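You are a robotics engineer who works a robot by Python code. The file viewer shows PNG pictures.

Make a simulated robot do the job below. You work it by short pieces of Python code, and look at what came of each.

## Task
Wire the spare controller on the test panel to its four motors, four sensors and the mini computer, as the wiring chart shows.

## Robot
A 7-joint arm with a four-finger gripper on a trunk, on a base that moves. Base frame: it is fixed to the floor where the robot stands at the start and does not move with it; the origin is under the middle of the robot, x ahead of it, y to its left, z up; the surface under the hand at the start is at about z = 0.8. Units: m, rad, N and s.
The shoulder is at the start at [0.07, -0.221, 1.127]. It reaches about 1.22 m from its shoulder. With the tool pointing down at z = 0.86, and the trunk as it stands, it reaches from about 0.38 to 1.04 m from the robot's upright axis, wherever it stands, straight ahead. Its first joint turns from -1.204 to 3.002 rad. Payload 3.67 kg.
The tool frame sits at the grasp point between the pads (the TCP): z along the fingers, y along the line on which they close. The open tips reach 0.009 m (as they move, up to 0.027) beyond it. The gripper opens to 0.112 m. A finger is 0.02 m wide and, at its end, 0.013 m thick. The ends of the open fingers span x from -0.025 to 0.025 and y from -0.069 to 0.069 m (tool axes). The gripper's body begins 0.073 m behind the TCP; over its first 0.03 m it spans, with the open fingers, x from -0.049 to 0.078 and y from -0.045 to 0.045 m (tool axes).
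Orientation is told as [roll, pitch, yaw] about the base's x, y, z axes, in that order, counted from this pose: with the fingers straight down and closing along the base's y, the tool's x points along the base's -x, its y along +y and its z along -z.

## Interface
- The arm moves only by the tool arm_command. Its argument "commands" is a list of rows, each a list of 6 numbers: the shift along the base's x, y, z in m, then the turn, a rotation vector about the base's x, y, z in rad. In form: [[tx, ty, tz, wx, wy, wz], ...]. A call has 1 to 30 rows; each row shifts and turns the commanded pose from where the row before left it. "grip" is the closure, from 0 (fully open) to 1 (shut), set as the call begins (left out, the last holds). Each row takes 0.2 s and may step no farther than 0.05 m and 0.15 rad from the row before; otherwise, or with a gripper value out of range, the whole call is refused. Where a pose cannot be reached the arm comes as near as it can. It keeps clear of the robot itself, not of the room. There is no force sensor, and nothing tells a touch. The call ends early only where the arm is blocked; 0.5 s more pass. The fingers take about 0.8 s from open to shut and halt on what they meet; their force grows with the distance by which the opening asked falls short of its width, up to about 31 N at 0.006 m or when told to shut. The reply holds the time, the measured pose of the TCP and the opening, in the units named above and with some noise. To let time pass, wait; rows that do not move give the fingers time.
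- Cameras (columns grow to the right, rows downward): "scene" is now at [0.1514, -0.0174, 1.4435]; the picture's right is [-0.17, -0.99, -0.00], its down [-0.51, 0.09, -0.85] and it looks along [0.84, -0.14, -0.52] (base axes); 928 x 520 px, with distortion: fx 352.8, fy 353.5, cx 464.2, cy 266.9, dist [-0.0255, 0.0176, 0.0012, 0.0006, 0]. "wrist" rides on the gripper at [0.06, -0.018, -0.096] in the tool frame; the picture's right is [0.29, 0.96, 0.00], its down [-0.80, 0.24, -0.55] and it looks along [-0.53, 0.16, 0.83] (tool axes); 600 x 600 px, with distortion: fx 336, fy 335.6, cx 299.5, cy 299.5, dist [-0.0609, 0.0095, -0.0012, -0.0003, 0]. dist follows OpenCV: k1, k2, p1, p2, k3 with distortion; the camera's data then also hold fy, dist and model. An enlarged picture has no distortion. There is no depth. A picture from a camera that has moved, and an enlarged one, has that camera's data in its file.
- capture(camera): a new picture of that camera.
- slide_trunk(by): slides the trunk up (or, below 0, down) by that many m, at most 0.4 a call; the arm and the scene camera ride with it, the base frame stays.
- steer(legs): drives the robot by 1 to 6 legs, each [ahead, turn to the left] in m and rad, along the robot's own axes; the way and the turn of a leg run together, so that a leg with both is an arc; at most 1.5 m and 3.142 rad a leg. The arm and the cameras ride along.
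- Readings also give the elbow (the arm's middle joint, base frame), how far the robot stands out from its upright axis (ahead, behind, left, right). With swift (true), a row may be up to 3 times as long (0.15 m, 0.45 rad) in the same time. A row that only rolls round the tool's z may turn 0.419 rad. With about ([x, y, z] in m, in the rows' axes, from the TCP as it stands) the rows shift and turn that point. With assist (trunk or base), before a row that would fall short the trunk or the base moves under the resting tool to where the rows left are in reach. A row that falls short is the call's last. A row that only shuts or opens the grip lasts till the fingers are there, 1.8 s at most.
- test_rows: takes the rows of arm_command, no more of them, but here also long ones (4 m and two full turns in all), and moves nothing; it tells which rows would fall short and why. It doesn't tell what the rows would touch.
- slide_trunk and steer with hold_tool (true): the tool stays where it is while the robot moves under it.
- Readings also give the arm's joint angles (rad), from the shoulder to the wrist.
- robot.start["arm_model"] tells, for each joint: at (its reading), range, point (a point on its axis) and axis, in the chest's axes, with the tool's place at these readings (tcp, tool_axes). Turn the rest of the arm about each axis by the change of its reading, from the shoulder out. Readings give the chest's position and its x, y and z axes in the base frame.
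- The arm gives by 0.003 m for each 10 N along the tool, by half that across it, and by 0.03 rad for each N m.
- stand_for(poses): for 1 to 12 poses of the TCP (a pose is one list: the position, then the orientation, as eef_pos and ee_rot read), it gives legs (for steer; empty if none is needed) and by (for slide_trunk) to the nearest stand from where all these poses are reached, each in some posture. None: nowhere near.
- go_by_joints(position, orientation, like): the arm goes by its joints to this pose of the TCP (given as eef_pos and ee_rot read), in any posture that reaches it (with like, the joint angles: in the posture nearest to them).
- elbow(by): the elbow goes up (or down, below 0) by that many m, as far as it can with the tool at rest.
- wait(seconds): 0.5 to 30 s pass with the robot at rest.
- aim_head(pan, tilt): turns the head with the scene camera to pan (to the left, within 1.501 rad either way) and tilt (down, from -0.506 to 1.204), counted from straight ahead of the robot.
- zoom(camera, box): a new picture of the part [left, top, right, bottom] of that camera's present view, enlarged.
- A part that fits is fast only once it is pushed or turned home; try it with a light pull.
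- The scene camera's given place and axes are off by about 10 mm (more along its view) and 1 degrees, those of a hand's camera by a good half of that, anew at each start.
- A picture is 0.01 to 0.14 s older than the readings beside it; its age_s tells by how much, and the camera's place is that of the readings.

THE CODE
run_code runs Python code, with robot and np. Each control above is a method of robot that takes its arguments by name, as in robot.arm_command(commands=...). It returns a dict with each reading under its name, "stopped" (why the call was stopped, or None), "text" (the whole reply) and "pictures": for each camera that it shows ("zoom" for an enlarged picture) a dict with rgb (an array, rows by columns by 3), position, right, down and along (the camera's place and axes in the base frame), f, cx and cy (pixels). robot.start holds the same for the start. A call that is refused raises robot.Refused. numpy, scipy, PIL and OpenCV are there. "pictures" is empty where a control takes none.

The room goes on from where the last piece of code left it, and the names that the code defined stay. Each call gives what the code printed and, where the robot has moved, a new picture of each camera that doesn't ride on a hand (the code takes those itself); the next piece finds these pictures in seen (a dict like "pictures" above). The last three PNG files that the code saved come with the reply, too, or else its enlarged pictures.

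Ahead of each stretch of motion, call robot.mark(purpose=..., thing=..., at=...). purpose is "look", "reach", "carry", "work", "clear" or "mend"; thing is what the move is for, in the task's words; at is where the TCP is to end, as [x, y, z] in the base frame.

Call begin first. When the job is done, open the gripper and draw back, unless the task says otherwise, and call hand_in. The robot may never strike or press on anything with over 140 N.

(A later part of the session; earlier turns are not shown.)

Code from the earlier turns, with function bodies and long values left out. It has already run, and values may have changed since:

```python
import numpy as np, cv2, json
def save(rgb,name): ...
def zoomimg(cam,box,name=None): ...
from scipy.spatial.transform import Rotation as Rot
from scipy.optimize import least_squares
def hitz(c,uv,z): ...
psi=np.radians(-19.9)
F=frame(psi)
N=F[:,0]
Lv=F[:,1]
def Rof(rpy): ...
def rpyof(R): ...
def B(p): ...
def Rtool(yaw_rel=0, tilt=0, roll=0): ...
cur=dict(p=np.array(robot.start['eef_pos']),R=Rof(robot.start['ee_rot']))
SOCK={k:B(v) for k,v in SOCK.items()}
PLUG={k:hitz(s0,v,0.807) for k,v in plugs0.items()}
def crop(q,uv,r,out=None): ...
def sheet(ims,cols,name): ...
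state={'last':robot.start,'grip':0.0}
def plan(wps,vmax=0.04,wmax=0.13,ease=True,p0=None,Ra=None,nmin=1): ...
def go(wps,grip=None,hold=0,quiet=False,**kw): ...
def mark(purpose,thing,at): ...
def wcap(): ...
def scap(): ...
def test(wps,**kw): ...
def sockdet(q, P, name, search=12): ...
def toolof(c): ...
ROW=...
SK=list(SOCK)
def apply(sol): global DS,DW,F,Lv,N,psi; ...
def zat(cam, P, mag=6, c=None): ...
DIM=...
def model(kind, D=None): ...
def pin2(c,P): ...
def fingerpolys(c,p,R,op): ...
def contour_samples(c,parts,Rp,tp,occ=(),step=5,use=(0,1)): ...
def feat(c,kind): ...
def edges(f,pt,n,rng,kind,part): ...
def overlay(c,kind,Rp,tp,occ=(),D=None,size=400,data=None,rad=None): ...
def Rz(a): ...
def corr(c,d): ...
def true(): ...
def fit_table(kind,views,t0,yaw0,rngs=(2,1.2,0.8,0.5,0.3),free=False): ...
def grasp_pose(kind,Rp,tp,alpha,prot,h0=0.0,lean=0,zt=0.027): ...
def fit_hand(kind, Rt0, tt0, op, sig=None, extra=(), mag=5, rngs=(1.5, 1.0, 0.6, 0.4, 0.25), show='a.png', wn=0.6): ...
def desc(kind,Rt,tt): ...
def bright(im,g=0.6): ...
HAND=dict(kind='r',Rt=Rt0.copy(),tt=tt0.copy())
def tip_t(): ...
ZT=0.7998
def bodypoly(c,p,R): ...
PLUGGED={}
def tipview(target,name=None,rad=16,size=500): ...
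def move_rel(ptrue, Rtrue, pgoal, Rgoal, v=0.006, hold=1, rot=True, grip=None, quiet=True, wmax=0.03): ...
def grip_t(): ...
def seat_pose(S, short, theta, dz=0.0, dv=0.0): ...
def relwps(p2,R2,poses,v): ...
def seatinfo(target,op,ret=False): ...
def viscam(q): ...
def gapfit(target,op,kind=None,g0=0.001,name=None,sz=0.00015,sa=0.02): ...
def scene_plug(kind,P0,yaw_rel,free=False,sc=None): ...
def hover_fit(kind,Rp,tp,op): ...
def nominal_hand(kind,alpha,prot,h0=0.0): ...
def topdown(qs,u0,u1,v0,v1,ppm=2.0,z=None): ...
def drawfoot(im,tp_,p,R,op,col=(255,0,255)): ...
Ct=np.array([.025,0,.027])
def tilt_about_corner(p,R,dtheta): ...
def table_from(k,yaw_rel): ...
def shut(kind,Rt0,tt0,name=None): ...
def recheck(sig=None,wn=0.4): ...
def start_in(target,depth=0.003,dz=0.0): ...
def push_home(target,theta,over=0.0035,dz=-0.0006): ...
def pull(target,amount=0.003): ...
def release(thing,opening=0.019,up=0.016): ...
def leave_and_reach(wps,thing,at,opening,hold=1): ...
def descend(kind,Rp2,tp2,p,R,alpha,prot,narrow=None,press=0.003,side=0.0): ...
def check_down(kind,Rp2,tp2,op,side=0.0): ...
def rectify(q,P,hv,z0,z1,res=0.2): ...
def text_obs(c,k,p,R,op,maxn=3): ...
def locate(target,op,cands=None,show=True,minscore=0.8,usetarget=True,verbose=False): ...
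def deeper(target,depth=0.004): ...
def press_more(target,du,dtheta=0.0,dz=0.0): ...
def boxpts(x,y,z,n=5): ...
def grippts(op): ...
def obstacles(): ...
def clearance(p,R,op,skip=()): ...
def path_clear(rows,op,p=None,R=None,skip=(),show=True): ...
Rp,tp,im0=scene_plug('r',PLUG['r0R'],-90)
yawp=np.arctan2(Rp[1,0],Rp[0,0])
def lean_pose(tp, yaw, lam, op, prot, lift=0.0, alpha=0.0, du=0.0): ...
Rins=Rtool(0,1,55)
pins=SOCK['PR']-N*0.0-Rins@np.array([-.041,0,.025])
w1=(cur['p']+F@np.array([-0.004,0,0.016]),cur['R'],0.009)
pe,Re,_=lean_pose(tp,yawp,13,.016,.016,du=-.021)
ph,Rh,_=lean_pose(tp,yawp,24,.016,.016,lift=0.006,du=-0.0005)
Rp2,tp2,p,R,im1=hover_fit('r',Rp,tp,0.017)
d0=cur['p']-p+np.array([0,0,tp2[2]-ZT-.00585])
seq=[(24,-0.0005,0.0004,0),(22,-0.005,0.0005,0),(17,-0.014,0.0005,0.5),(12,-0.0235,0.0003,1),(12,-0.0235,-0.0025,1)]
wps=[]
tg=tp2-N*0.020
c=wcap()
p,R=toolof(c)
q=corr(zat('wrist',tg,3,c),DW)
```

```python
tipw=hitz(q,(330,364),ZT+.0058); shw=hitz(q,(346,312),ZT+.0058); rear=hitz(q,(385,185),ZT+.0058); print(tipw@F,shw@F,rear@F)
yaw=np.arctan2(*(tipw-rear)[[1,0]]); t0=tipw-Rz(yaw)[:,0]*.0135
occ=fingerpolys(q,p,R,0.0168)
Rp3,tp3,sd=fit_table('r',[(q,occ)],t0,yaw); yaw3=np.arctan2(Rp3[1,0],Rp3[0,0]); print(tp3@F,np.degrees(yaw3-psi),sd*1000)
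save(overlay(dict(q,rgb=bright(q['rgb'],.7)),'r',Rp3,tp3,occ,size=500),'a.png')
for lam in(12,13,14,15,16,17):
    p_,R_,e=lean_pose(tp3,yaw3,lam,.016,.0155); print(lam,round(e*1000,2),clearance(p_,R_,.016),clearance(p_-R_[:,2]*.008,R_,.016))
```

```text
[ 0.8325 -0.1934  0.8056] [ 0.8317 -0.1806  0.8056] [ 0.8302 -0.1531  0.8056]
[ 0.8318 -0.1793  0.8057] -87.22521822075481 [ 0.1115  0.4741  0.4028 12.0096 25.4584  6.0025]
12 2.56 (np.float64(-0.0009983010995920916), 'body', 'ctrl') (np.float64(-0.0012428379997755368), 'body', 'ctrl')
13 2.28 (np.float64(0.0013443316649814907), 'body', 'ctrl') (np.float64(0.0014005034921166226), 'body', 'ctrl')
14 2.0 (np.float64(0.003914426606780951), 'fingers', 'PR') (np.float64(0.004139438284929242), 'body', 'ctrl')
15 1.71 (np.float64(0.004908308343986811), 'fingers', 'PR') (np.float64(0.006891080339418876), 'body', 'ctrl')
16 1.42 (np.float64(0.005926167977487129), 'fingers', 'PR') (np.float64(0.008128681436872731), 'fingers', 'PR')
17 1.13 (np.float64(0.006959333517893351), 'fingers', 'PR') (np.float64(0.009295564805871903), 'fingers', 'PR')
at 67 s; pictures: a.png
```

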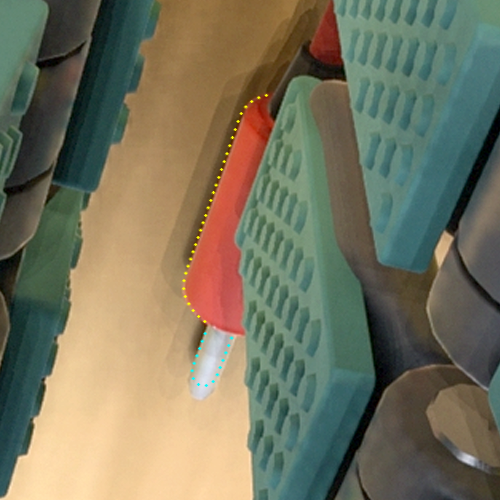

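```python
yaw3=psi+np.radians(-88.5); tp3=tp3-Lv*0.001
ph,Rh,_=lean_pose(tp3,yaw3,14.5,.017,.0155,lift=0.007)
mark('mend','last red cable plug',ph)
up=cur['p']+np.array([0,0,0.0135])
wps=[(up,cur['R'],0.007),(ph+[0,0,0.003],Rh,0.008),(ph,Rh,0.005)]
path_clear(plan(wps),0.017)
go(wps,hold=1,ease=False,wmax=0.06)
Rp2,tp2,p,R,im1=hover_fit('r',Rz(yaw3),tp3,0.017); save(im1,'a.png'); print(tp2@F,np.degrees(np.arctan2(Rp2[1,0],Rp2[0,0])-psi))
```

```text
min clearance 4.7 mm body-ctrl at row 3/5; end 5.0 body-ctrl
t=68.5 uvz=[ 0.8233 -0.1399  0.8373] err_mm=[0.6836 0.0383 0.4017] rot_err_deg=[ 0.0027 -0.1104 -0.2076] open=0.0168 stopped=None
hover: shift vs scene [-1.   3.2  1.3] alpha 7.55 side -0.21 roll 14.63 prot 11.14 depth -3.24 shoulder [-35.59   0.18  31.84] tip [-49.17   0.12  33.64]
[ 0.8308 -0.1771  0.807 ] -87.00021279675533
at 68 s; pictures: scene, a.png
```

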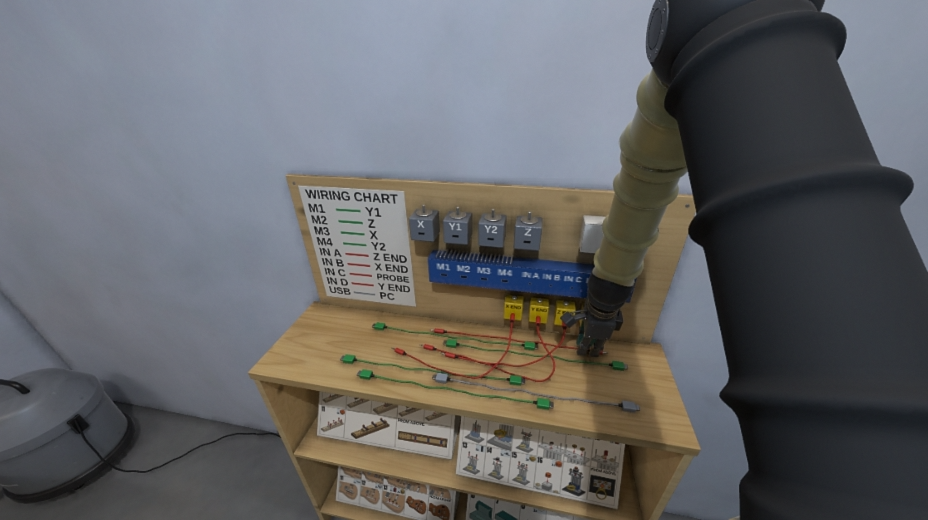

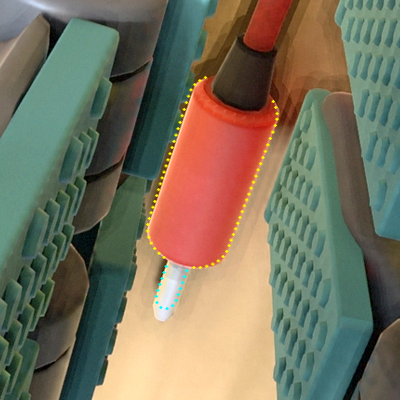

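```python
def fit(kind,views,posefn,x0,scale,prior=None,rngs=(1.2,0.8,0.5,0.3,0.25),dimfn=None,use=(0,1),wn=0.6):
    x=np.array(x0,float); fs=[feat(c,kind) for c,_ in views]
    for rg in rngs:
        Rp,tp=posefn(x); parts=model(kind,dimfn(x) if dimfn else None); data=[]
        for (c,occ),f in zip(views,fs):
            s=c['f']/((tp-c['position'])@c['along'])/1000
            cs,_=contour_samples(c,parts,Rp,tp,occ,step=max(3,0.5*s),use=use)
            for i,X,pt,n in cs:
                if len(pt)==0: continue
                o,w=edges(f,pt,n,max(1.5,rg*s),kind,i); data.append((c,i,X,pt+o[:,None]*n,n,w*(1 if i==0 else wn)/max(0.08*s,0.5)/3,s,pt))
        fsz=max(0.6,rg*1.2)
        def res(y):
            Rp,tp=posefn(y); out=[]
            if dimfn: pp=model(kind,dimfn(y))
            for c,i,X,e,n,w,s,pt in data:
                if dimfn: u=pin2(c,pp[i]@Rp.T+tp); dd=(u@n.T).max(0)-(e*n).sum(1)
                else: dd=((pin2(c,X@Rp.T+tp)-e)*n).sum(1)
                r=dd*w; out.append(np.sign(r)*fsz*np.sqrt(np.log1p((r/fsz)**2)))
            if prior: out.append(prior(y))
            return np.concatenate(out)
        s_=least_squares(res,x,x_scale=scale); x=s_.x
    try: sd=np.sqrt(np.diag(np.linalg.inv(s_.jac.T@s_.jac)))
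    except Exception: sd=None
    return x,sd,data
def fit_table(kind,views,t0,yaw0,rngs=(2.5,2,1.2,0.8,0.5,0.3),free=False):
    zc=ZT+DIM[kind]['H']/2
    posefn=lambda x:(Rot.from_euler('xyz',[x[5],x[4],x[3]]).as_matrix(),x[:3])
    x0=np.r_[t0[:2],zc,yaw0,0,0]; sig=np.array([.005,.005,.0005 if not free else .003,.2,.003 if not free else .15,.003 if (not free or kind=='r') else .15])
    x,sd,data=fit(kind,views,posefn,x0,np.r_[[.001]*3,[.03]*3],prior=lambda y:(y-x0)/sig*0.7,rngs=rngs,wn=0.4)
    return posefn(x)+(sd,)
Rp2,tp2,p,R,im1=hover_fit('r',Rz(yaw3),tp3,0.017); save(im1,'a.png'); print(tp2@F,np.degrees(np.arctan2(Rp2[1,0],Rp2[0,0])-psi))
```

```text
hover: shift vs scene [-1.   2.4  1.2] alpha -0.18 side -1.23 roll 14.53 prot 11.31 depth -4.70 shoulder [-36.33   0.19  31.93] tip [-50.03  -0.11  31.89]
[ 0.8308 -0.1778  0.8069] -89.93635677540745
at 68 s; pictures: a.png
```

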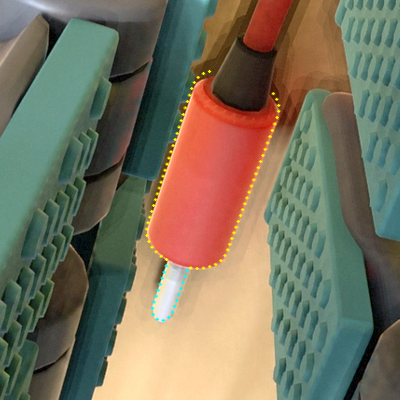

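```python
def fit_table(kind,views,t0,yaw0,rngs=(2.5,2,1.2,0.8,0.5,0.3),free=False,szz=0.0001):
    zc=ZT+DIM[kind]['H']/2
    posefn=lambda x:(Rot.from_euler('xyz',[x[5],x[4],x[3]]).as_matrix(),x[:3])
    x0=np.r_[t0[:2],zc,yaw0,0,0]; sig=np.array([.005,.005,szz if not free else .003,.2,.002 if not free else .15,.002 if (not free or kind=='r') else .15])
    x,sd,data=fit(kind,views,posefn,x0,np.r_[[.001]*3,[.03]*3],prior=lambda y:(y-x0)/sig*0.7,rngs=rngs,wn=0.4)
    return posefn(x)+(sd,)
Rp2,tp2,p,R,im0=hover_fit('r',Rz(yaw3),tp3+Lv*0.001,0.017); print(tp2@F,np.degrees(np.arctan2(Rp2[1,0],Rp2[0,0])-psi))
pg,Rg,e=lean_pose(tp2,yaw3,14.5,.017,.0155)
d=pg-p; end=cur['p']+d; end[2]=pg[2]-0.003
mid=cur['p']+d*np.array([.8,1,.4])
go([(mid,cur['R'],0.004),(end,cur['R'],0.004)],hold=1,ease=False)
Rp3,tp3,p,R,im1=hover_fit('r',Rp2,tp2,0.017); print('z err',(p-cur['p'])[2]*1000,'above rest',(p-pg)[2]*1000)
Rt,tt,x,sd,info=fit_hand('r',R.T@Rp3,R.T@(tp3-p),0.017,sig=[.005,.003,.003,.001,.004,.05],mag=6,rngs=(0.6,0.4,0.3)); print('free',desc('r',Rt,tt),tt[2]*1000-27)
sheet([im0,im1],2,'a.png')
```

```text
hover: shift vs scene [-0.4  0.4  0. ] alpha -0.16 side -1.06 roll 14.53 prot 12.32 depth -5.88 shoulder [-37.34   0.45  33.21] tip [-51.04   0.19  33.18]
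[ 0.8314 -0.1788  0.8057] -89.75913549053807
t=69.4 uvz=[ 0.8257 -0.1366  0.8301] err_mm=[0.7805 0.2774 2.9787] rot_err_deg=[ 0.0054 -0.225  -0.2649] open=0.0165 stopped=None
hover: shift vs scene [ 1.8 -0.5 -0.1] alpha -0.37 side -1.65 roll 14.69 prot 16.28 depth 1.47 shoulder [-41.28  -0.03  25.49] tip [-54.97  -0.42  25.4 ]
z err 3.0600237399694974 above rest 0.06002373996949473
free alpha -0.42 side -1.42 roll 14.70 prot 17.03 depth 0.69 shoulder [-42.03   0.21  26.33] tip [-55.73  -0.13  26.23] -0.6685136689005766
at 69 s; pictures: scene, a.png
```

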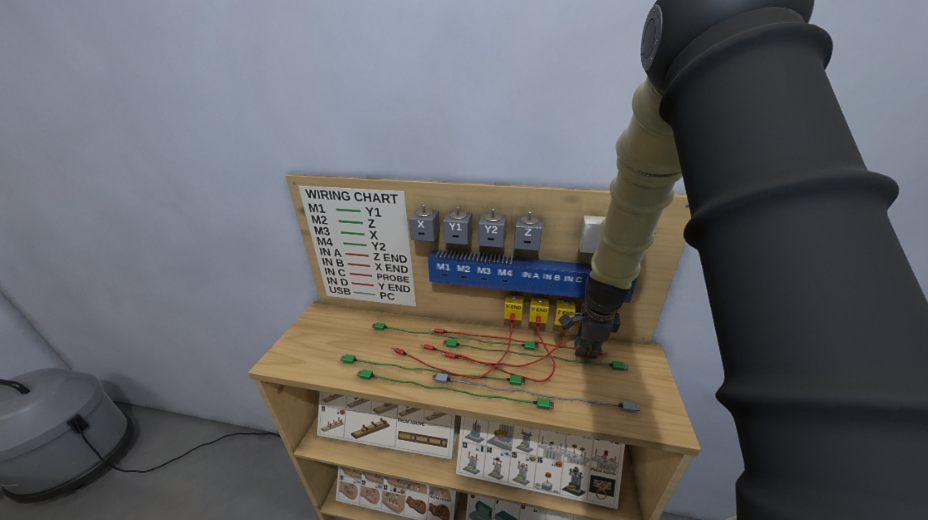

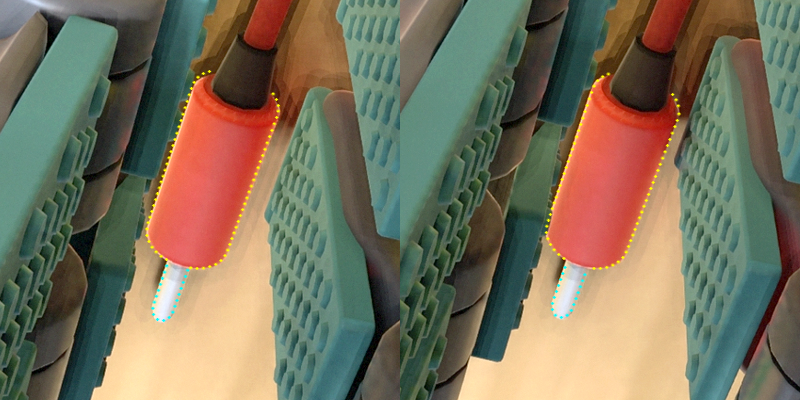

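```python
al=np.radians(-0.35); Rt0=np.array([[-np.cos(al),0,-np.sin(al)],[0,1,0],[np.sin(al),0,-np.cos(al)]]); tt0=np.array([-.0415,0,.0257])
im0=shut('r',Rt0,tt0)
def ins_pose(S,gap,delta=0.0,off=(0,0),roll=0.0):
    Rpw=F@Rot.from_rotvec([np.radians(roll),0,0]).as_matrix()@Rot.from_rotvec([0,-np.radians(delta),0]).as_matrix(); R=Rpw@HAND['Rt'].T
    return S+F@np.array([-gap,off[0],off[1]])-R@tip_t(),R
pp,Rr=ins_pose(SOCK['PR'],0.008,1.0,roll=55); print(np.degrees(rpyof(Rr)),clearance(*ins_pose(SOCK['PR'],-0.0137,1.0,roll=55),0.012))
wps=[(cur['p']+F@np.array([-0.010,-0.002,0.02]),cur['R'],0.012),(B((0.765,-0.165,0.872)),Rtool(-62,0,28),0.03),(pp-N*0.035,Rr,0.03),(pp,Rr,0.012)]
path_clear(plan(wps),0.012); print(test(wps))
save(im0,'a.png')
```

```text
t=70.0 uvz=[ 0.8244 -0.1371  0.8285] err_mm=[-0.5229 -0.2338  1.3787] rot_err_deg=[-0.1648 -0.2865 -0.1499] open=0.0122 stopped=None
held: alpha -0.66 side -0.41 roll 0.00 prot 17.40 depth 1.09 shoulder [-42.39  -0.25  25.71] tip [-56.09  -0.35  25.55]
[ 54.9955  -0.5308 -21.4532] (np.float64(0.006015815490093113), 'body', 'ctrl')
min clearance 5.2 mm body-ctrl at row 0/19; end 13.1 bump-ctrl
every row is in reach
at 70 s; pictures: scene, a.png
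```

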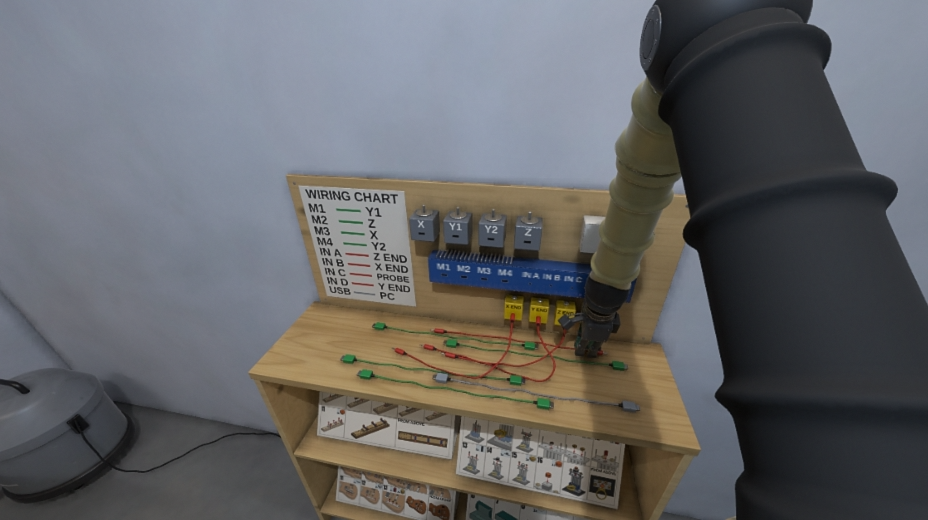

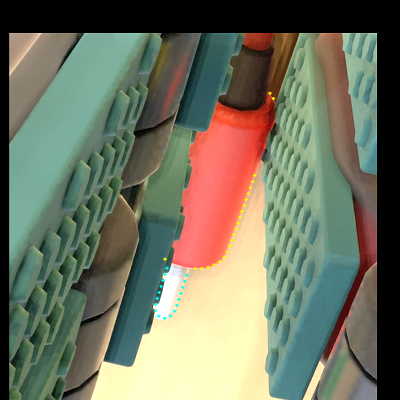

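```python
assert path_clear(plan(wps),0.012,show=False)>0.0025 and abs(state['last']['opening']-0.012)<0.001
mark('carry','red cable plug to PROBE',pp)
go(wps,hold=1)
Rt,tt=recheck(); HAND.update(Rt=Rt,tt=tt)
p2,R2=locate('PR',0.012,verbose=True); tipview('PR','a.png'); save(bright(state['loc']['c']['rgb']),'w.png')
sq=corr(zat('scene',SOCK['PR'],6),DS); save(bright(sq['rgb']),'b.png')
```

```text
t=74.4 uvz=[ 0.7911 -0.1626  0.8918] err_mm=[ 2.6449 -0.6781  1.5737] rot_err_deg=[-0.1637 -0.099  -0.2636] open=0.0122 stopped=None
recheck: tip moved [-0.1  -0.13 -0.02] alpha -0.86 side -0.70 roll 0.00 prot 17.51 depth 1.00 shoulder [-42.49  -0.31  25.74] tip [-56.19  -0.48  25.53]
sock A 0.83 [-0.  -3.1 -0.7]
B 0.99 [-0.   -3.14 -1.47]
B 0.99 [-0.   -3.15 -1.42]
B 0.99 [-0.   -3.15 -1.4 ]
sock B 0.84 [ 0.  -2.6 -0.7]
C 1.0 [ 0.   -3.04 -1.46]
C 0.99 [ 0.   -3.04 -1.44]
C 0.99 [-0.   -3.07 -1.47]
sock C 0.85 [ 0.  -2.3 -0.7]
XE 0.98 [-0.   -3.17  0.06]
XE 0.98 [-0.   -3.17  0.09]
XE 0.98 [-0.   -3.11  0.11]
PR 0.98 [-0.   -1.56  0.22]
PR 0.98 [-0.   -1.47  0.25]
PR 0.98 [ 0.   -1.47  0.24]
sock PR 0.66 [-0.  -1.1  0.6]
locate PR: used A b b b B c c c C xe xe xe pr pr pr PR (max res 2.3) | tip rel [-7.42 -1.61  2.04] up/left/roll [ 0.66 -1.49 54.82] | vs cmd [ 0.31 -1.13  1.99]
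at 74 s; pictures: scene, a.png, w.png, b.png
```

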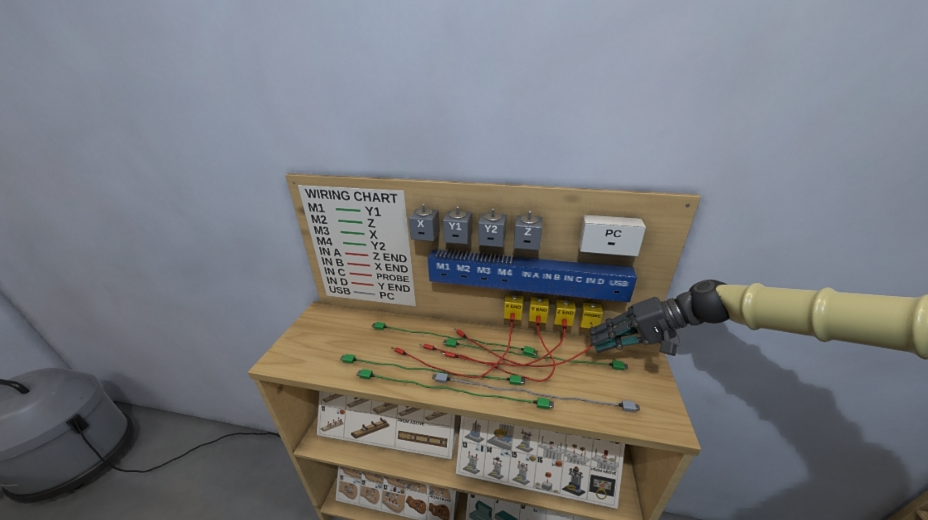

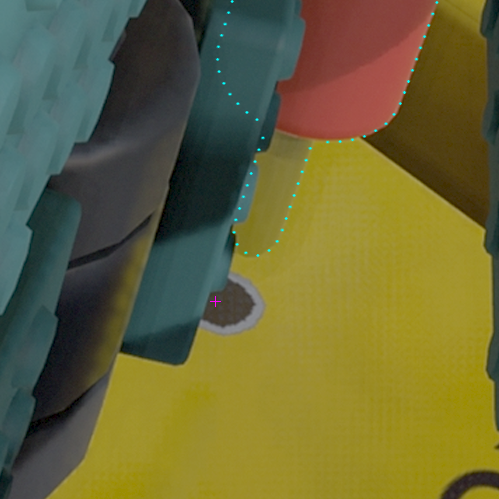

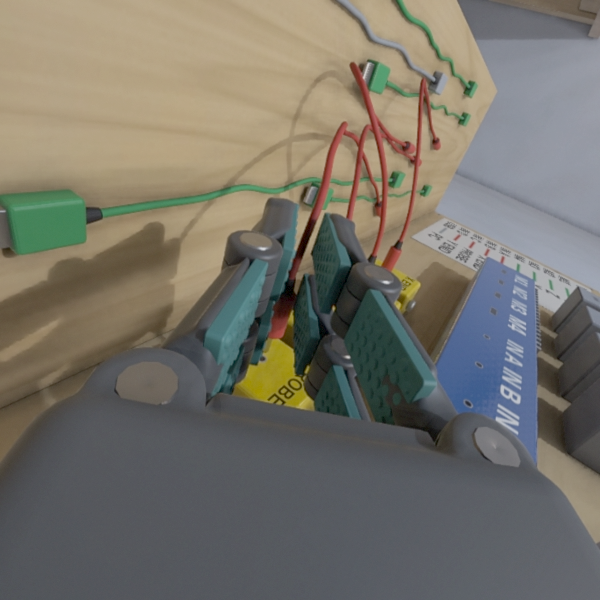

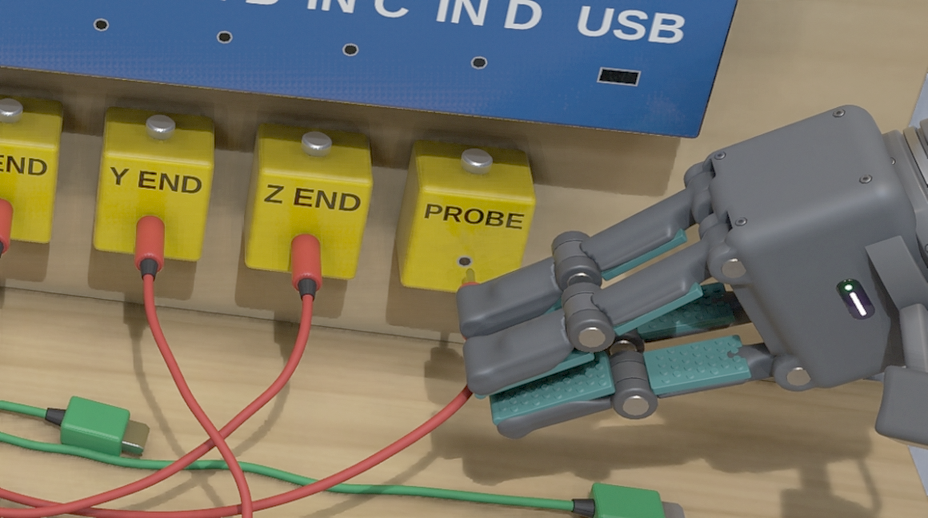

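```python
SENS=['XE','YE','ZE','PR']
p2,R2=locate('PR',0.012,cands=SENS)
def scene_check(target,name='b.png',rad=45):
    L=state['loc']; sq=corr(zat('scene',SOCK[target],6),DS); uv,s_,_,_=sockdet(sq,SOCK[target],target,3)
    sh=uv-pin2(sq,SOCK[target][None])[0]; print('scene socket score',round(s_,2),'shift px',sh.round(1))
    if s_<0.6: sh=sh*0
    sq=dict(sq,cx=sq['cx']+sh[0],cy=sq['cy']+sh[1]); ctr=pin2(sq,SOCK[target][None])[0]; k=600/(2*rad)
    im=crop(sq,ctr,rad,600); im0=im.copy(); im=im.copy()
    cs,_=contour_samples(sq,model(HAND['kind']),L['R']@HAND['Rt'],L['p']+L['R']@HAND['tt'],(),step=2)
    for i,X,pt,n in cs:
        for u in (pt-ctr+rad)*k: cv2.circle(im,(int(u[0]*16),int(u[1]*16)),16,(0,255,255),-1,cv2.LINE_AA,4)
    sheet([im0,im],2,name); return sq
sq=scene_check('PR')
```

```text
locate PR: used xe xe xe pr pr pr PR (max res 1.9) | tip rel [-6.87 -1.06  1.87] up/left/roll [ 0.55 -1.4  54.84] | vs cmd [ 0.91 -0.67  1.93]
scene socket score 0.82 shift px [-0.2 -0.4]
at 74 s; pictures: b.png
```

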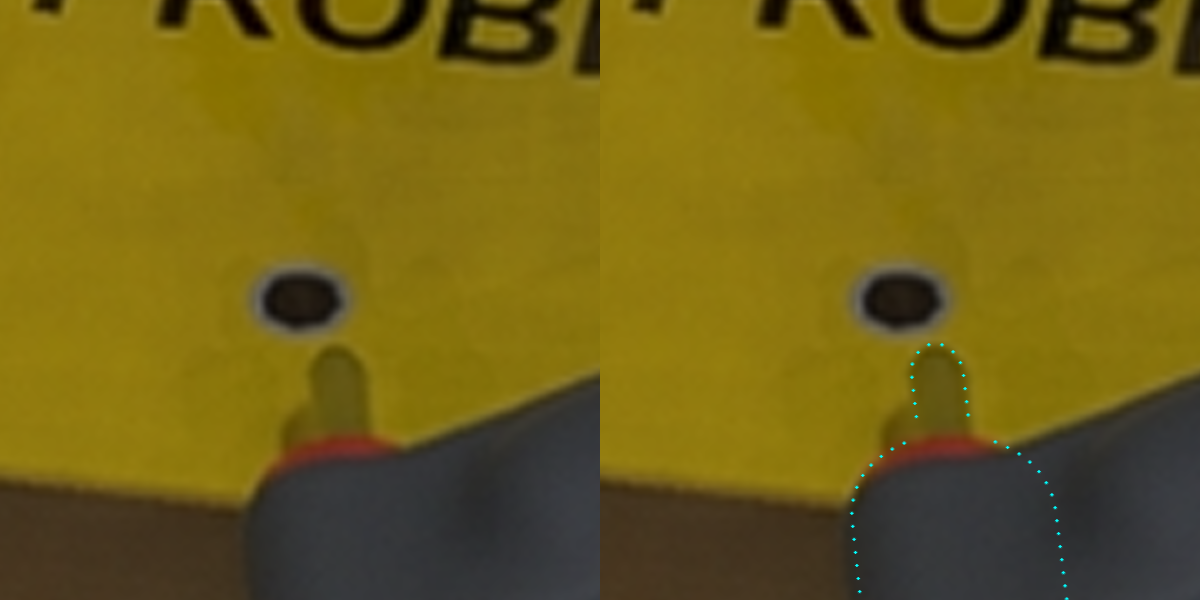

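```python
_locate=locate
def locate(target,op,cands=None,**kw):
    if cands is None: cands=[k for k in SK if ROW[k]==ROW[target]]
    return _locate(target,op,cands=cands,**kw)
mark('work','red cable plug into PROBE',ins_pose(SOCK['PR'],-0.0137,1.0,roll=55)[0])
L=state['loc']; d0=cur['p']-L['p']
tgt=lambda gap:SOCK['PR']+F@np.array([-gap,0,0])-L['R']@tip_t()+d0
go([(tgt(0.0015),cur['R'],0.003)],hold=1,ease=False,quiet=True)
p2,R2=locate('PR',0.012); tipview('PR','a.png'); sq=scene_check('PR')
```

```text
locate PR: used xe xe xe pr pr pr PR (max res 2.0) | tip rel [-2.11  0.41 -0.61] up/left/roll [ 0.47 -1.35 54.91] | vs cmd [ 0.34 -0.34  1.37]
scene socket score 0.81 shift px [ 0.1 -0.6]
at 75 s; pictures: scene, a.png, b.png
```

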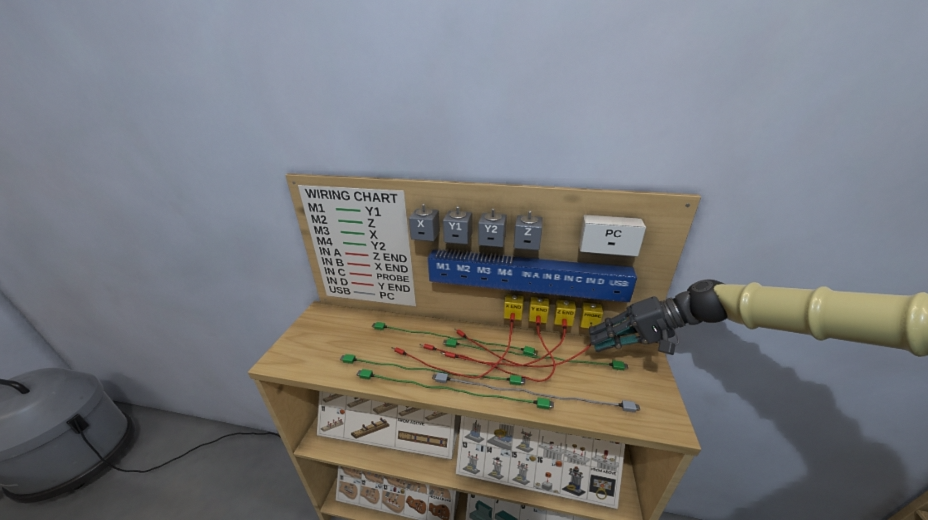

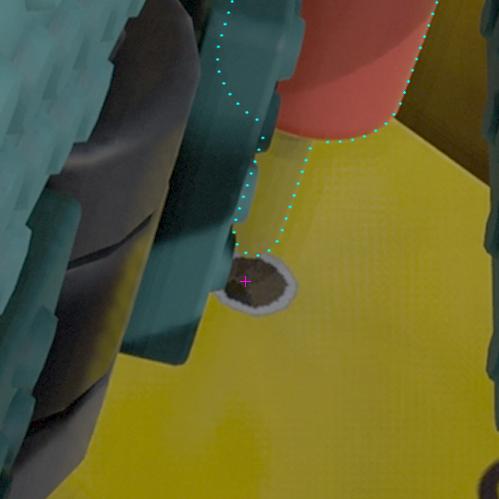

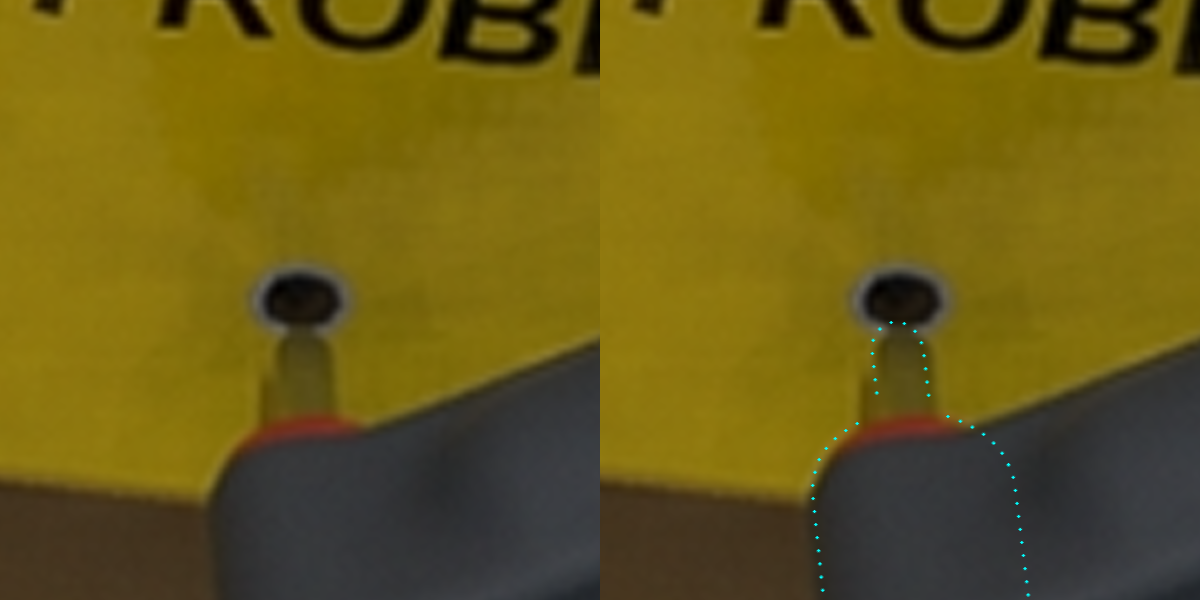

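```python
def push_straight(target,over=0.0045,dz=0.0):
    L=state['loc']; S=SOCK[target]; d0=cur['p']-L['p']; d0=d0-N*(d0@N)
    tg=lambda short:S+F@np.array([-short,0,dz])-L['R']@HAND['tt']+d0
    go([(tg(0.002),cur['R'],0.003),(tg(-over),cur['R'],0.0028)],hold=2,ease=False,quiet=True)
    locate(target,HAND['op'],usetarget=False); return gapfit(target,HAND['op'])
L=state['loc']; d0=cur['p']-L['p']
go([(SOCK['PR']+F@np.array([0.004,0.0002,-0.0002])-L['R']@tip_t()+d0,cur['R'],0.003)],hold=1,ease=False,quiet=True)
locate('PR',0.012,usetarget=False); i0=tipview('PR'); L=state['loc']; ims=[cv2.resize(i0,(500,500))]
if L['rel'][0]>2.5 and np.hypot(*L['rel'][1:])<1.2:
    g,im=push_straight('PR'); ims.append(im); print(state['last']['opening'])
    if g<0.0006: g,im=pull('PR',0.0028); ims.append(im)
sheet(ims,3,'a.png')
q=corr(zoomimg('scene',[360,300,680,420]),DS); save(q['rgb'],'b.png')
```

```text
locate PR: used pr pr pr (max res 0.1) | tip rel [ 4.15  1.1  -0.17] up/left/roll [ 0.38 -1.18 54.91] | vs cmd [0.58 0.4  1.48]
locate PR: used xe xe xe pr pr (max res 0.3) | tip rel [14.42  0.22 -0.15] up/left/roll [ 0.14 -0.55 54.94] | vs cmd [-3.48  0.27  1.46]
gap PR: -0.36 mm  v,z [0.34 0.17] rot [-0.  -0.5  0.5] sd 0.24 | hand: alpha -0.21 side 0.16 roll 54.94 prot 17.14 depth 0.75 shoulder [-42.13  -0.03  25.53] tip [-55.83   0.01  25.48]
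0.0122
t=78.7 uvz=[ 0.8124 -0.1616  0.8909] err_mm=[4.149  0.7999 1.8659] rot_err_deg=[ 0.0079 -0.2141 -0.2045] open=0.0122 stopped=None
locate PR: used xe xe xe pr pr (max res 0.2) | tip rel [14.04 -0.54  0.15] up/left/roll [ 0.61 -1.3  54.99] | vs cmd [2.02 0.23 1.29]
gap PR: -0.24 mm  v,z [0.25 0.13] rot [-0.  -0.6  0.4] sd 0.25 | hand: alpha 0.54 side 0.28 roll 54.98 prot 17.38 depth 0.62 shoulder [-42.38   0.07  26.06] tip [-56.08   0.14  26.19]
at 79 s; pictures: scene, a.png, b.png
```

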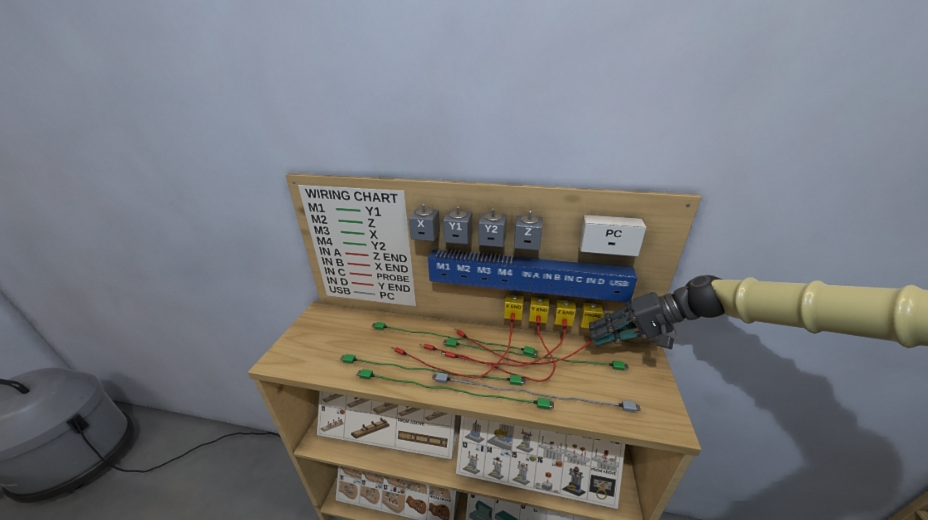

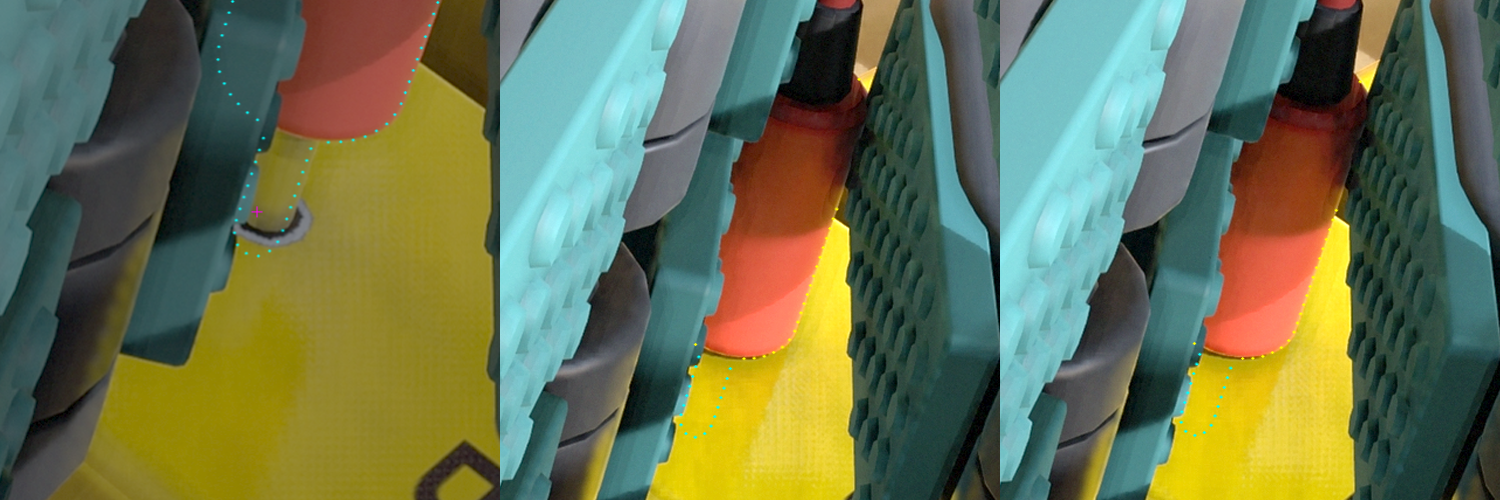

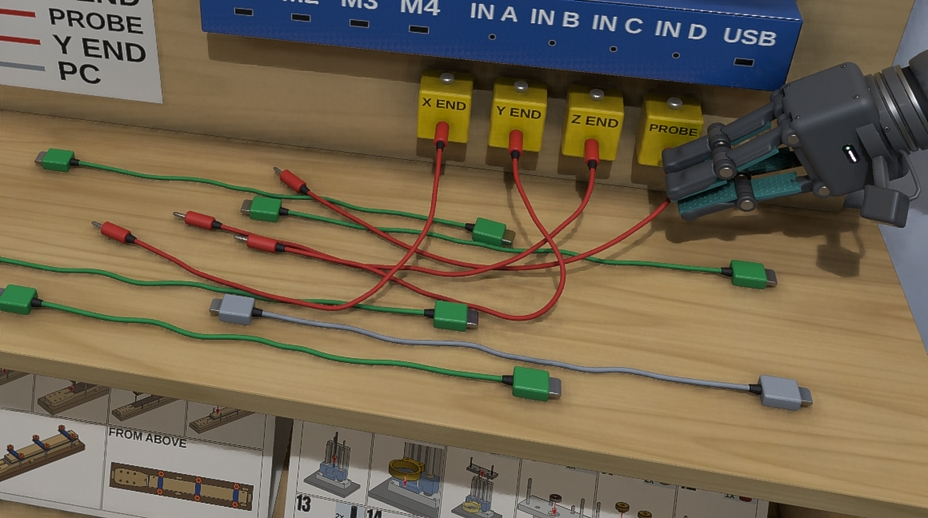

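```python
PLUGGED['PR']='r0R'
def mosaic(u0=0.60,u1=0.89,v0=-0.33,v1=0.55,ppm=1.5,z=None,name='a.png',mag=6,grid=True):
    sc=scap(); qs=[]; cc=corr(sc,DS)
    for u in np.arange(u0+0.05,u1+0.04,0.11):
        for v in np.arange(v0+0.07,v1+0.1,0.16):
            qs.append(corr(zat('scene',B((u,v,0.8)),mag,sc),DS))
    im,tp_=topdown(qs,u0,u1,v0,v1,ppm,z); im=bright(im,0.8).copy()
    if grid:
        for u in np.arange(np.ceil(u0*20)/20,u1,0.05):
            y=int((u1-u)*1000*ppm); cv2.line(im,(0,y),(12,y),(255,255,255),1); cv2.putText(im,f'{u:.2f}',(14,y+4),0,0.4,(255,255,255),1,cv2.LINE_AA)
        for v in np.arange(np.ceil(v0*20)/20,v1,0.05):
            x=int((v1-v)*1000*ppm); cv2.line(im,(x,0),(x,10),(255,255,255),1); cv2.putText(im,f'{v:.2f}',(x-15,24),0,0.4,(255,255,255),1,cv2.LINE_AA)
    if name: save(im,name)
    return im,tp_
im,tp_=mosaic(0.62,0.89,0.0,0.45,2.6)
```

```text
at 79 s; pictures: a.png
```

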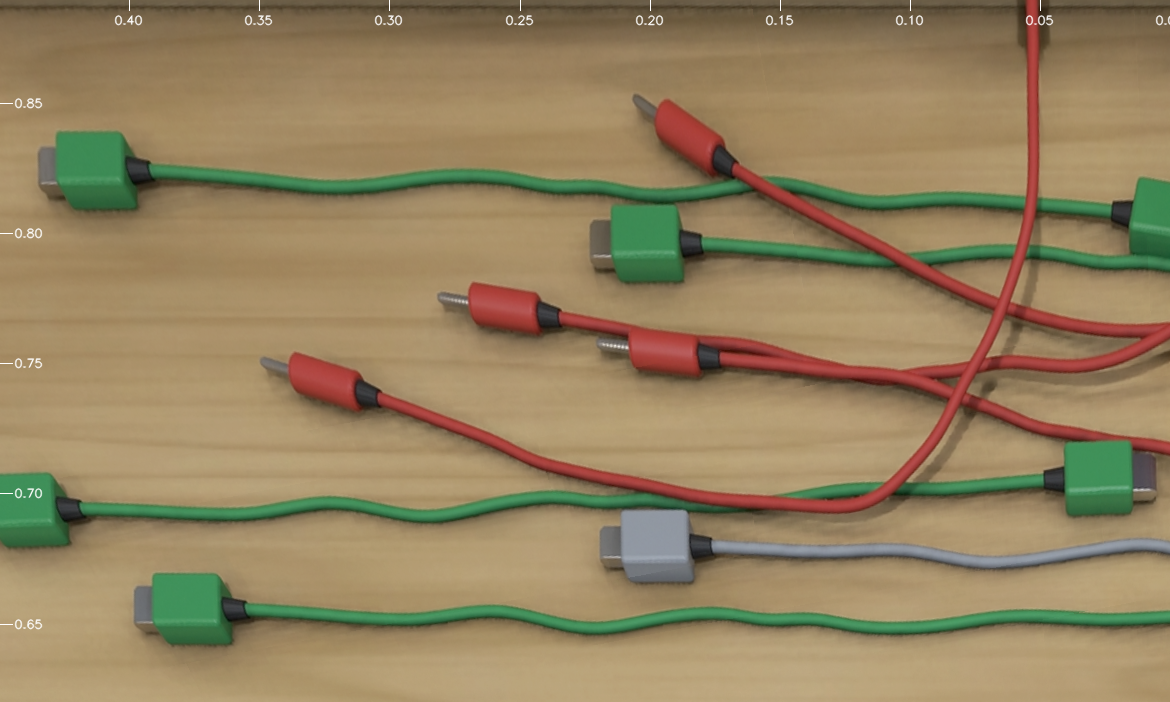

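```python
Rp,tp,im0=scene_plug('r',B((0.741,0.325,0.8057)),70)
pg,Rg=grasp_pose('r',Rp,tp,3,0.016)
w1=(cur['p']-cur['R'][:,2]*0.016-N*0.004,cur['R'],0.009)
wps=[w1,(B((0.745,-0.14,0.955)),Rtool(5,0,28),0.035),(B((0.71,0.12,0.95)),Rtool(45,2,0),0.045),(pg+[0,0,0.05],Rg,0.04),(pg+[0,0,0.018],Rg,0.02),(pg+[0,0,0.004],Rg,0.01)]
path_clear(plan(wps),0.02,skip=('plugPR',)); print(test(wps))
mark('clear','red cable plug in PROBE',w1[0])
leave_and_reach(wps,'free plug of the X END cable',pg,0.02)
Rp2,tp2,p,R,im1=hover_fit('r',Rp,tp,0.02); sheet([im0,im1],2,'a.png'); print(state['last']['joint angles'],state['last']['elbow'])
```

```text
plug shoulder [0.7435 0.3345 0.8056] yaw 72.4
min clearance 7.5 mm body-ctrl at row 0/22; end 50.2 wrist-X
every row is in reach
t=84.6 uvz=[0.7323 0.2948 0.8332] err_mm=[1.607  0.6859 1.1286] rot_err_deg=[ 0.1442 -0.0456  0.1125] open=0.02 stopped=None
hover: shift vs scene [ 0.8  0.6 -0.1] alpha 3.08 side 0.16 roll 0.03 prot 13.93 depth -2.70 shoulder [-38.77   0.5   30.45] tip [-52.45   0.54  31.18]
[2.117, 0.119, 0.585, 1.604, -0.812, -0.749, -0.019] [0.5278, -0.2606, 1.3706]
at 85 s; pictures: scene, a.png
```

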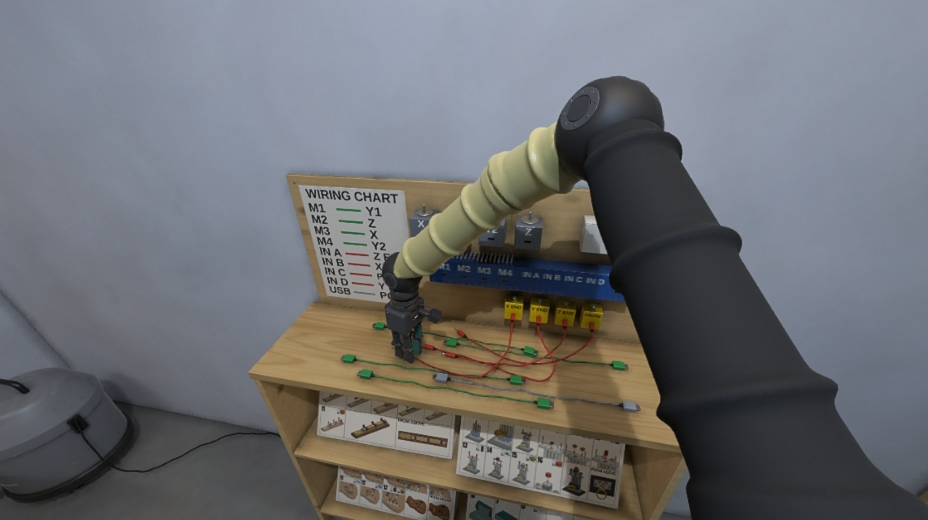

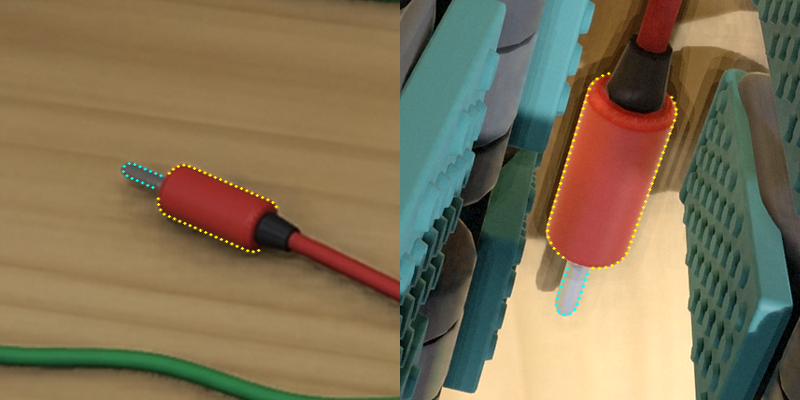

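```python
def pick_finish(kind,Rp2,tp2,p,R,alpha,prot,op,mindepth,side=0.0,press=0.003,narrow=None):
    descend(kind,Rp2,tp2,p,R,alpha,prot,side=side,press=press,narrow=narrow)
    op=narrow or op
    p,R=true(); Rp3,tp3,p,R,im1=hover_fit(kind,Rp2,tp2+R[:,1]*side*0.5,op)
    ch=((p+R@Ct)[2]-ZT); print('corner height',round(ch*1000,1),'z err',round((p-cur['p'])[2]*1000,1))
    Rt,tt,x,sd,info=fit_hand(kind,R.T@Rp3,R.T@(tp3-p),op,sig=[.005,.003,.003,.001 if kind=='r' else .01,.004,.05],mag=6,rngs=(0.8,0.5,0.3,0.25)); print('free',desc(kind,Rt,tt),'sd z',round(sd[2]*1000,2))
    dep=(tt-np.array([-.025,0,.027]))@Rt[:,2]; state['pre']=(Rt,tt,im1,ch)
    return dep>mindepth,im1
ok,im1=pick_finish('r',Rp2,tp2,p,R,3,0.016,0.02,0.002)
assert ok
Rt0,tt0=nominal_hand('r',3.05,0.016,h0=0.0001)
im0=shut('r',Rt0,tt0)
pp,Rr=ins_pose(SOCK['B'],0.008,1.0); print(clearance(*ins_pose(SOCK['B'],-0.0137,1.0),0.012))
wps=[(cur['p']+[0,0,0.03],cur['R'],0.015),(B((0.705,0.19,0.94)),Rtool(50,4),0.04),(B((0.71,0.03,1.0)),Rtool(12,4),0.04),(pp-N*0.025,Rr,0.03),(pp,Rr,0.012)]
assert path_clear(plan(wps),0.012)>0.003; print(test(wps))
mark('carry','X END cable plug to IN B',pp)
go(wps,hold=1)
Rt,tt=recheck(); HAND.update(Rt=Rt,tt=tt)
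p2,R2=locate('B',0.012,verbose=True); sheet([cv2.resize(im0,(499,499)),cv2.resize(tipview('B'),(499,499))],2,'a.png'); save(bright(state['loc']['c']['rgb']),'w.png')
```

```text
hover: shift vs scene [-1.1  0.4  0. ] alpha 3.19 side 0.32 roll -0.00 prot 16.64 depth 1.86 shoulder [-41.72   0.5   26.07] tip [-55.39   0.58  26.83]
corner height 1.1 z err 4.2
free alpha 2.99 side 0.26 roll -0.01 prot 16.58 depth 1.93 shoulder [-41.66   0.47  25.94] tip [-55.34   0.54  26.66] sd z 0.39
Traceback (most recent call last):
  File "code71", line 11, in <module>
    assert ok
           ^^
AssertionError
at 85 s; pictures: scene, 535_zoom.png, 537_zoom.png
```

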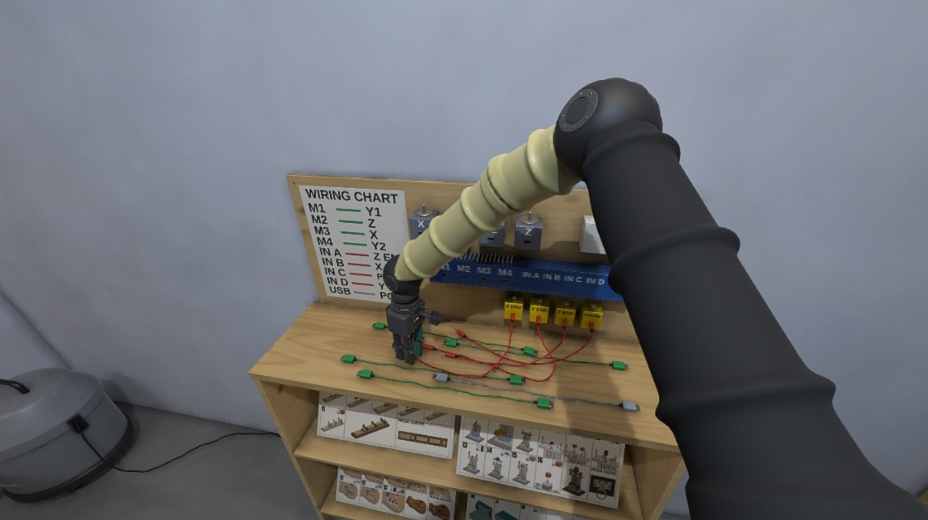

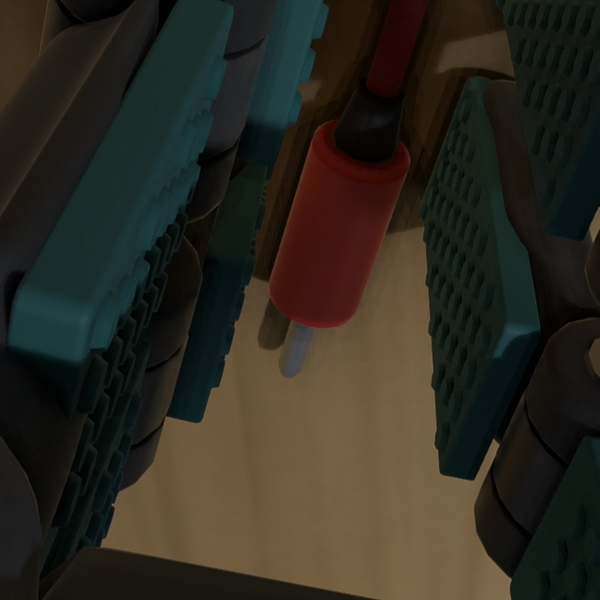

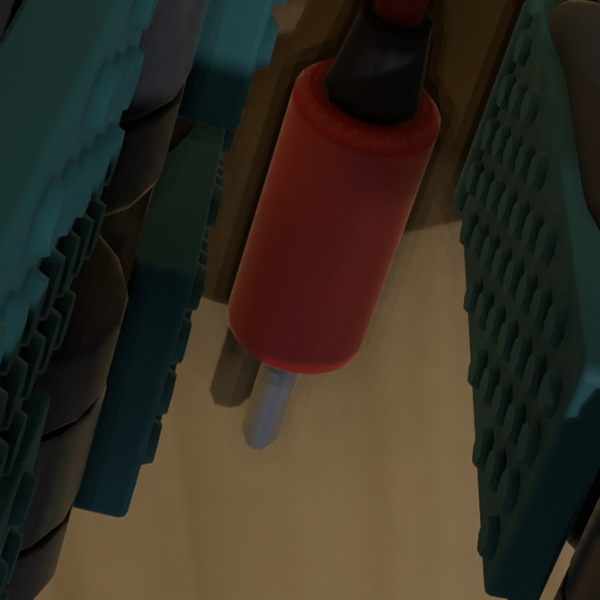

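```python
Rt0,tt0=nominal_hand('r',3.05,0.0165,h0=0.0006)
im0=shut('r',Rt0,tt0)
pp,Rr=ins_pose(SOCK['B'],0.008,1.0); print(clearance(*ins_pose(SOCK['B'],-0.0137,1.0),0.012))
wps=[(cur['p']+[0,0,0.03],cur['R'],0.015),(B((0.705,0.19,0.94)),Rtool(50,4),0.04),(B((0.71,0.03,1.0)),Rtool(12,4),0.04),(pp-N*0.025,Rr,0.03),(pp,Rr,0.012)]
assert path_clear(plan(wps),0.012)>0.003; print(test(wps))
mark('carry','X END cable plug to IN B',pp)
go(wps,hold=1)
Rt,tt=recheck(); HAND.update(Rt=Rt,tt=tt)
p2,R2=locate('B',0.012,verbose=True); sheet([cv2.resize(im0,(499,499)),cv2.resize(tipview('B'),(499,499))],2,'a.png'); save(bright(state['loc']['c']['rgb']),'w.png')
```

```text
t=86.1 uvz=[0.731  0.2943 0.8269] err_mm=[1.2884 1.9893 1.8286] rot_err_deg=[-0.1289  0.0408  0.0552] open=0.0122 stopped=None
held: alpha 2.83 side 0.45 roll -0.00 prot 16.83 depth 2.50 shoulder [-41.93  -0.01  25.34] tip [-55.61   0.1   26.01]
(np.float64(0.006272913506646383), 'body', 'Z')
min clearance 21.3 mm bump-Z at row 16/17; end 21.3 bump-Z
every row is in reach
t=89.9 uvz=[ 0.7798 -0.0302  1.0048] err_mm=[1.5606 1.7212 1.3932] rot_err_deg=[-0.0619  0.2759  0.0357] open=0.0122 stopped=None
recheck: tip moved [-0.05  0.15 -0.15] alpha 2.17 side 0.69 roll -0.01 prot 16.90 depth 2.29 shoulder [-41.97   0.08  25.35] tip [-55.66   0.25  25.87]
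M3 1.0 [-0.   -0.77  0.32]
M3 1.0 [ 0.   -0.76  0.37]
M3 1.0 [-0.   -0.75  0.37]
sock M3 0.82 [-0.  -0.3  0.2]
B 0.99 [ 0.   -0.58 -0.07]
B 0.99 [ 0.   -0.59 -0.12]
B 0.99 [-0.   -0.6  -0.11]
D 1.0 [-0.   -0.64 -0.25]
D 1.0 [-0.   -0.64 -0.22]
D 1.0 [-0.   -0.62 -0.35]
sock D 0.81 [ 0.  -0.8 -0.5]
locate B: used m3 m3 m3 M3 b b b d d d D (max res 1.2) | tip rel [-8.44  2.37  1.05] up/left/roll [ 1.53  0.3  -0.03] | vs cmd [-0.43  2.18  1.03]
at 90 s; pictures: scene, a.png, w.png
```

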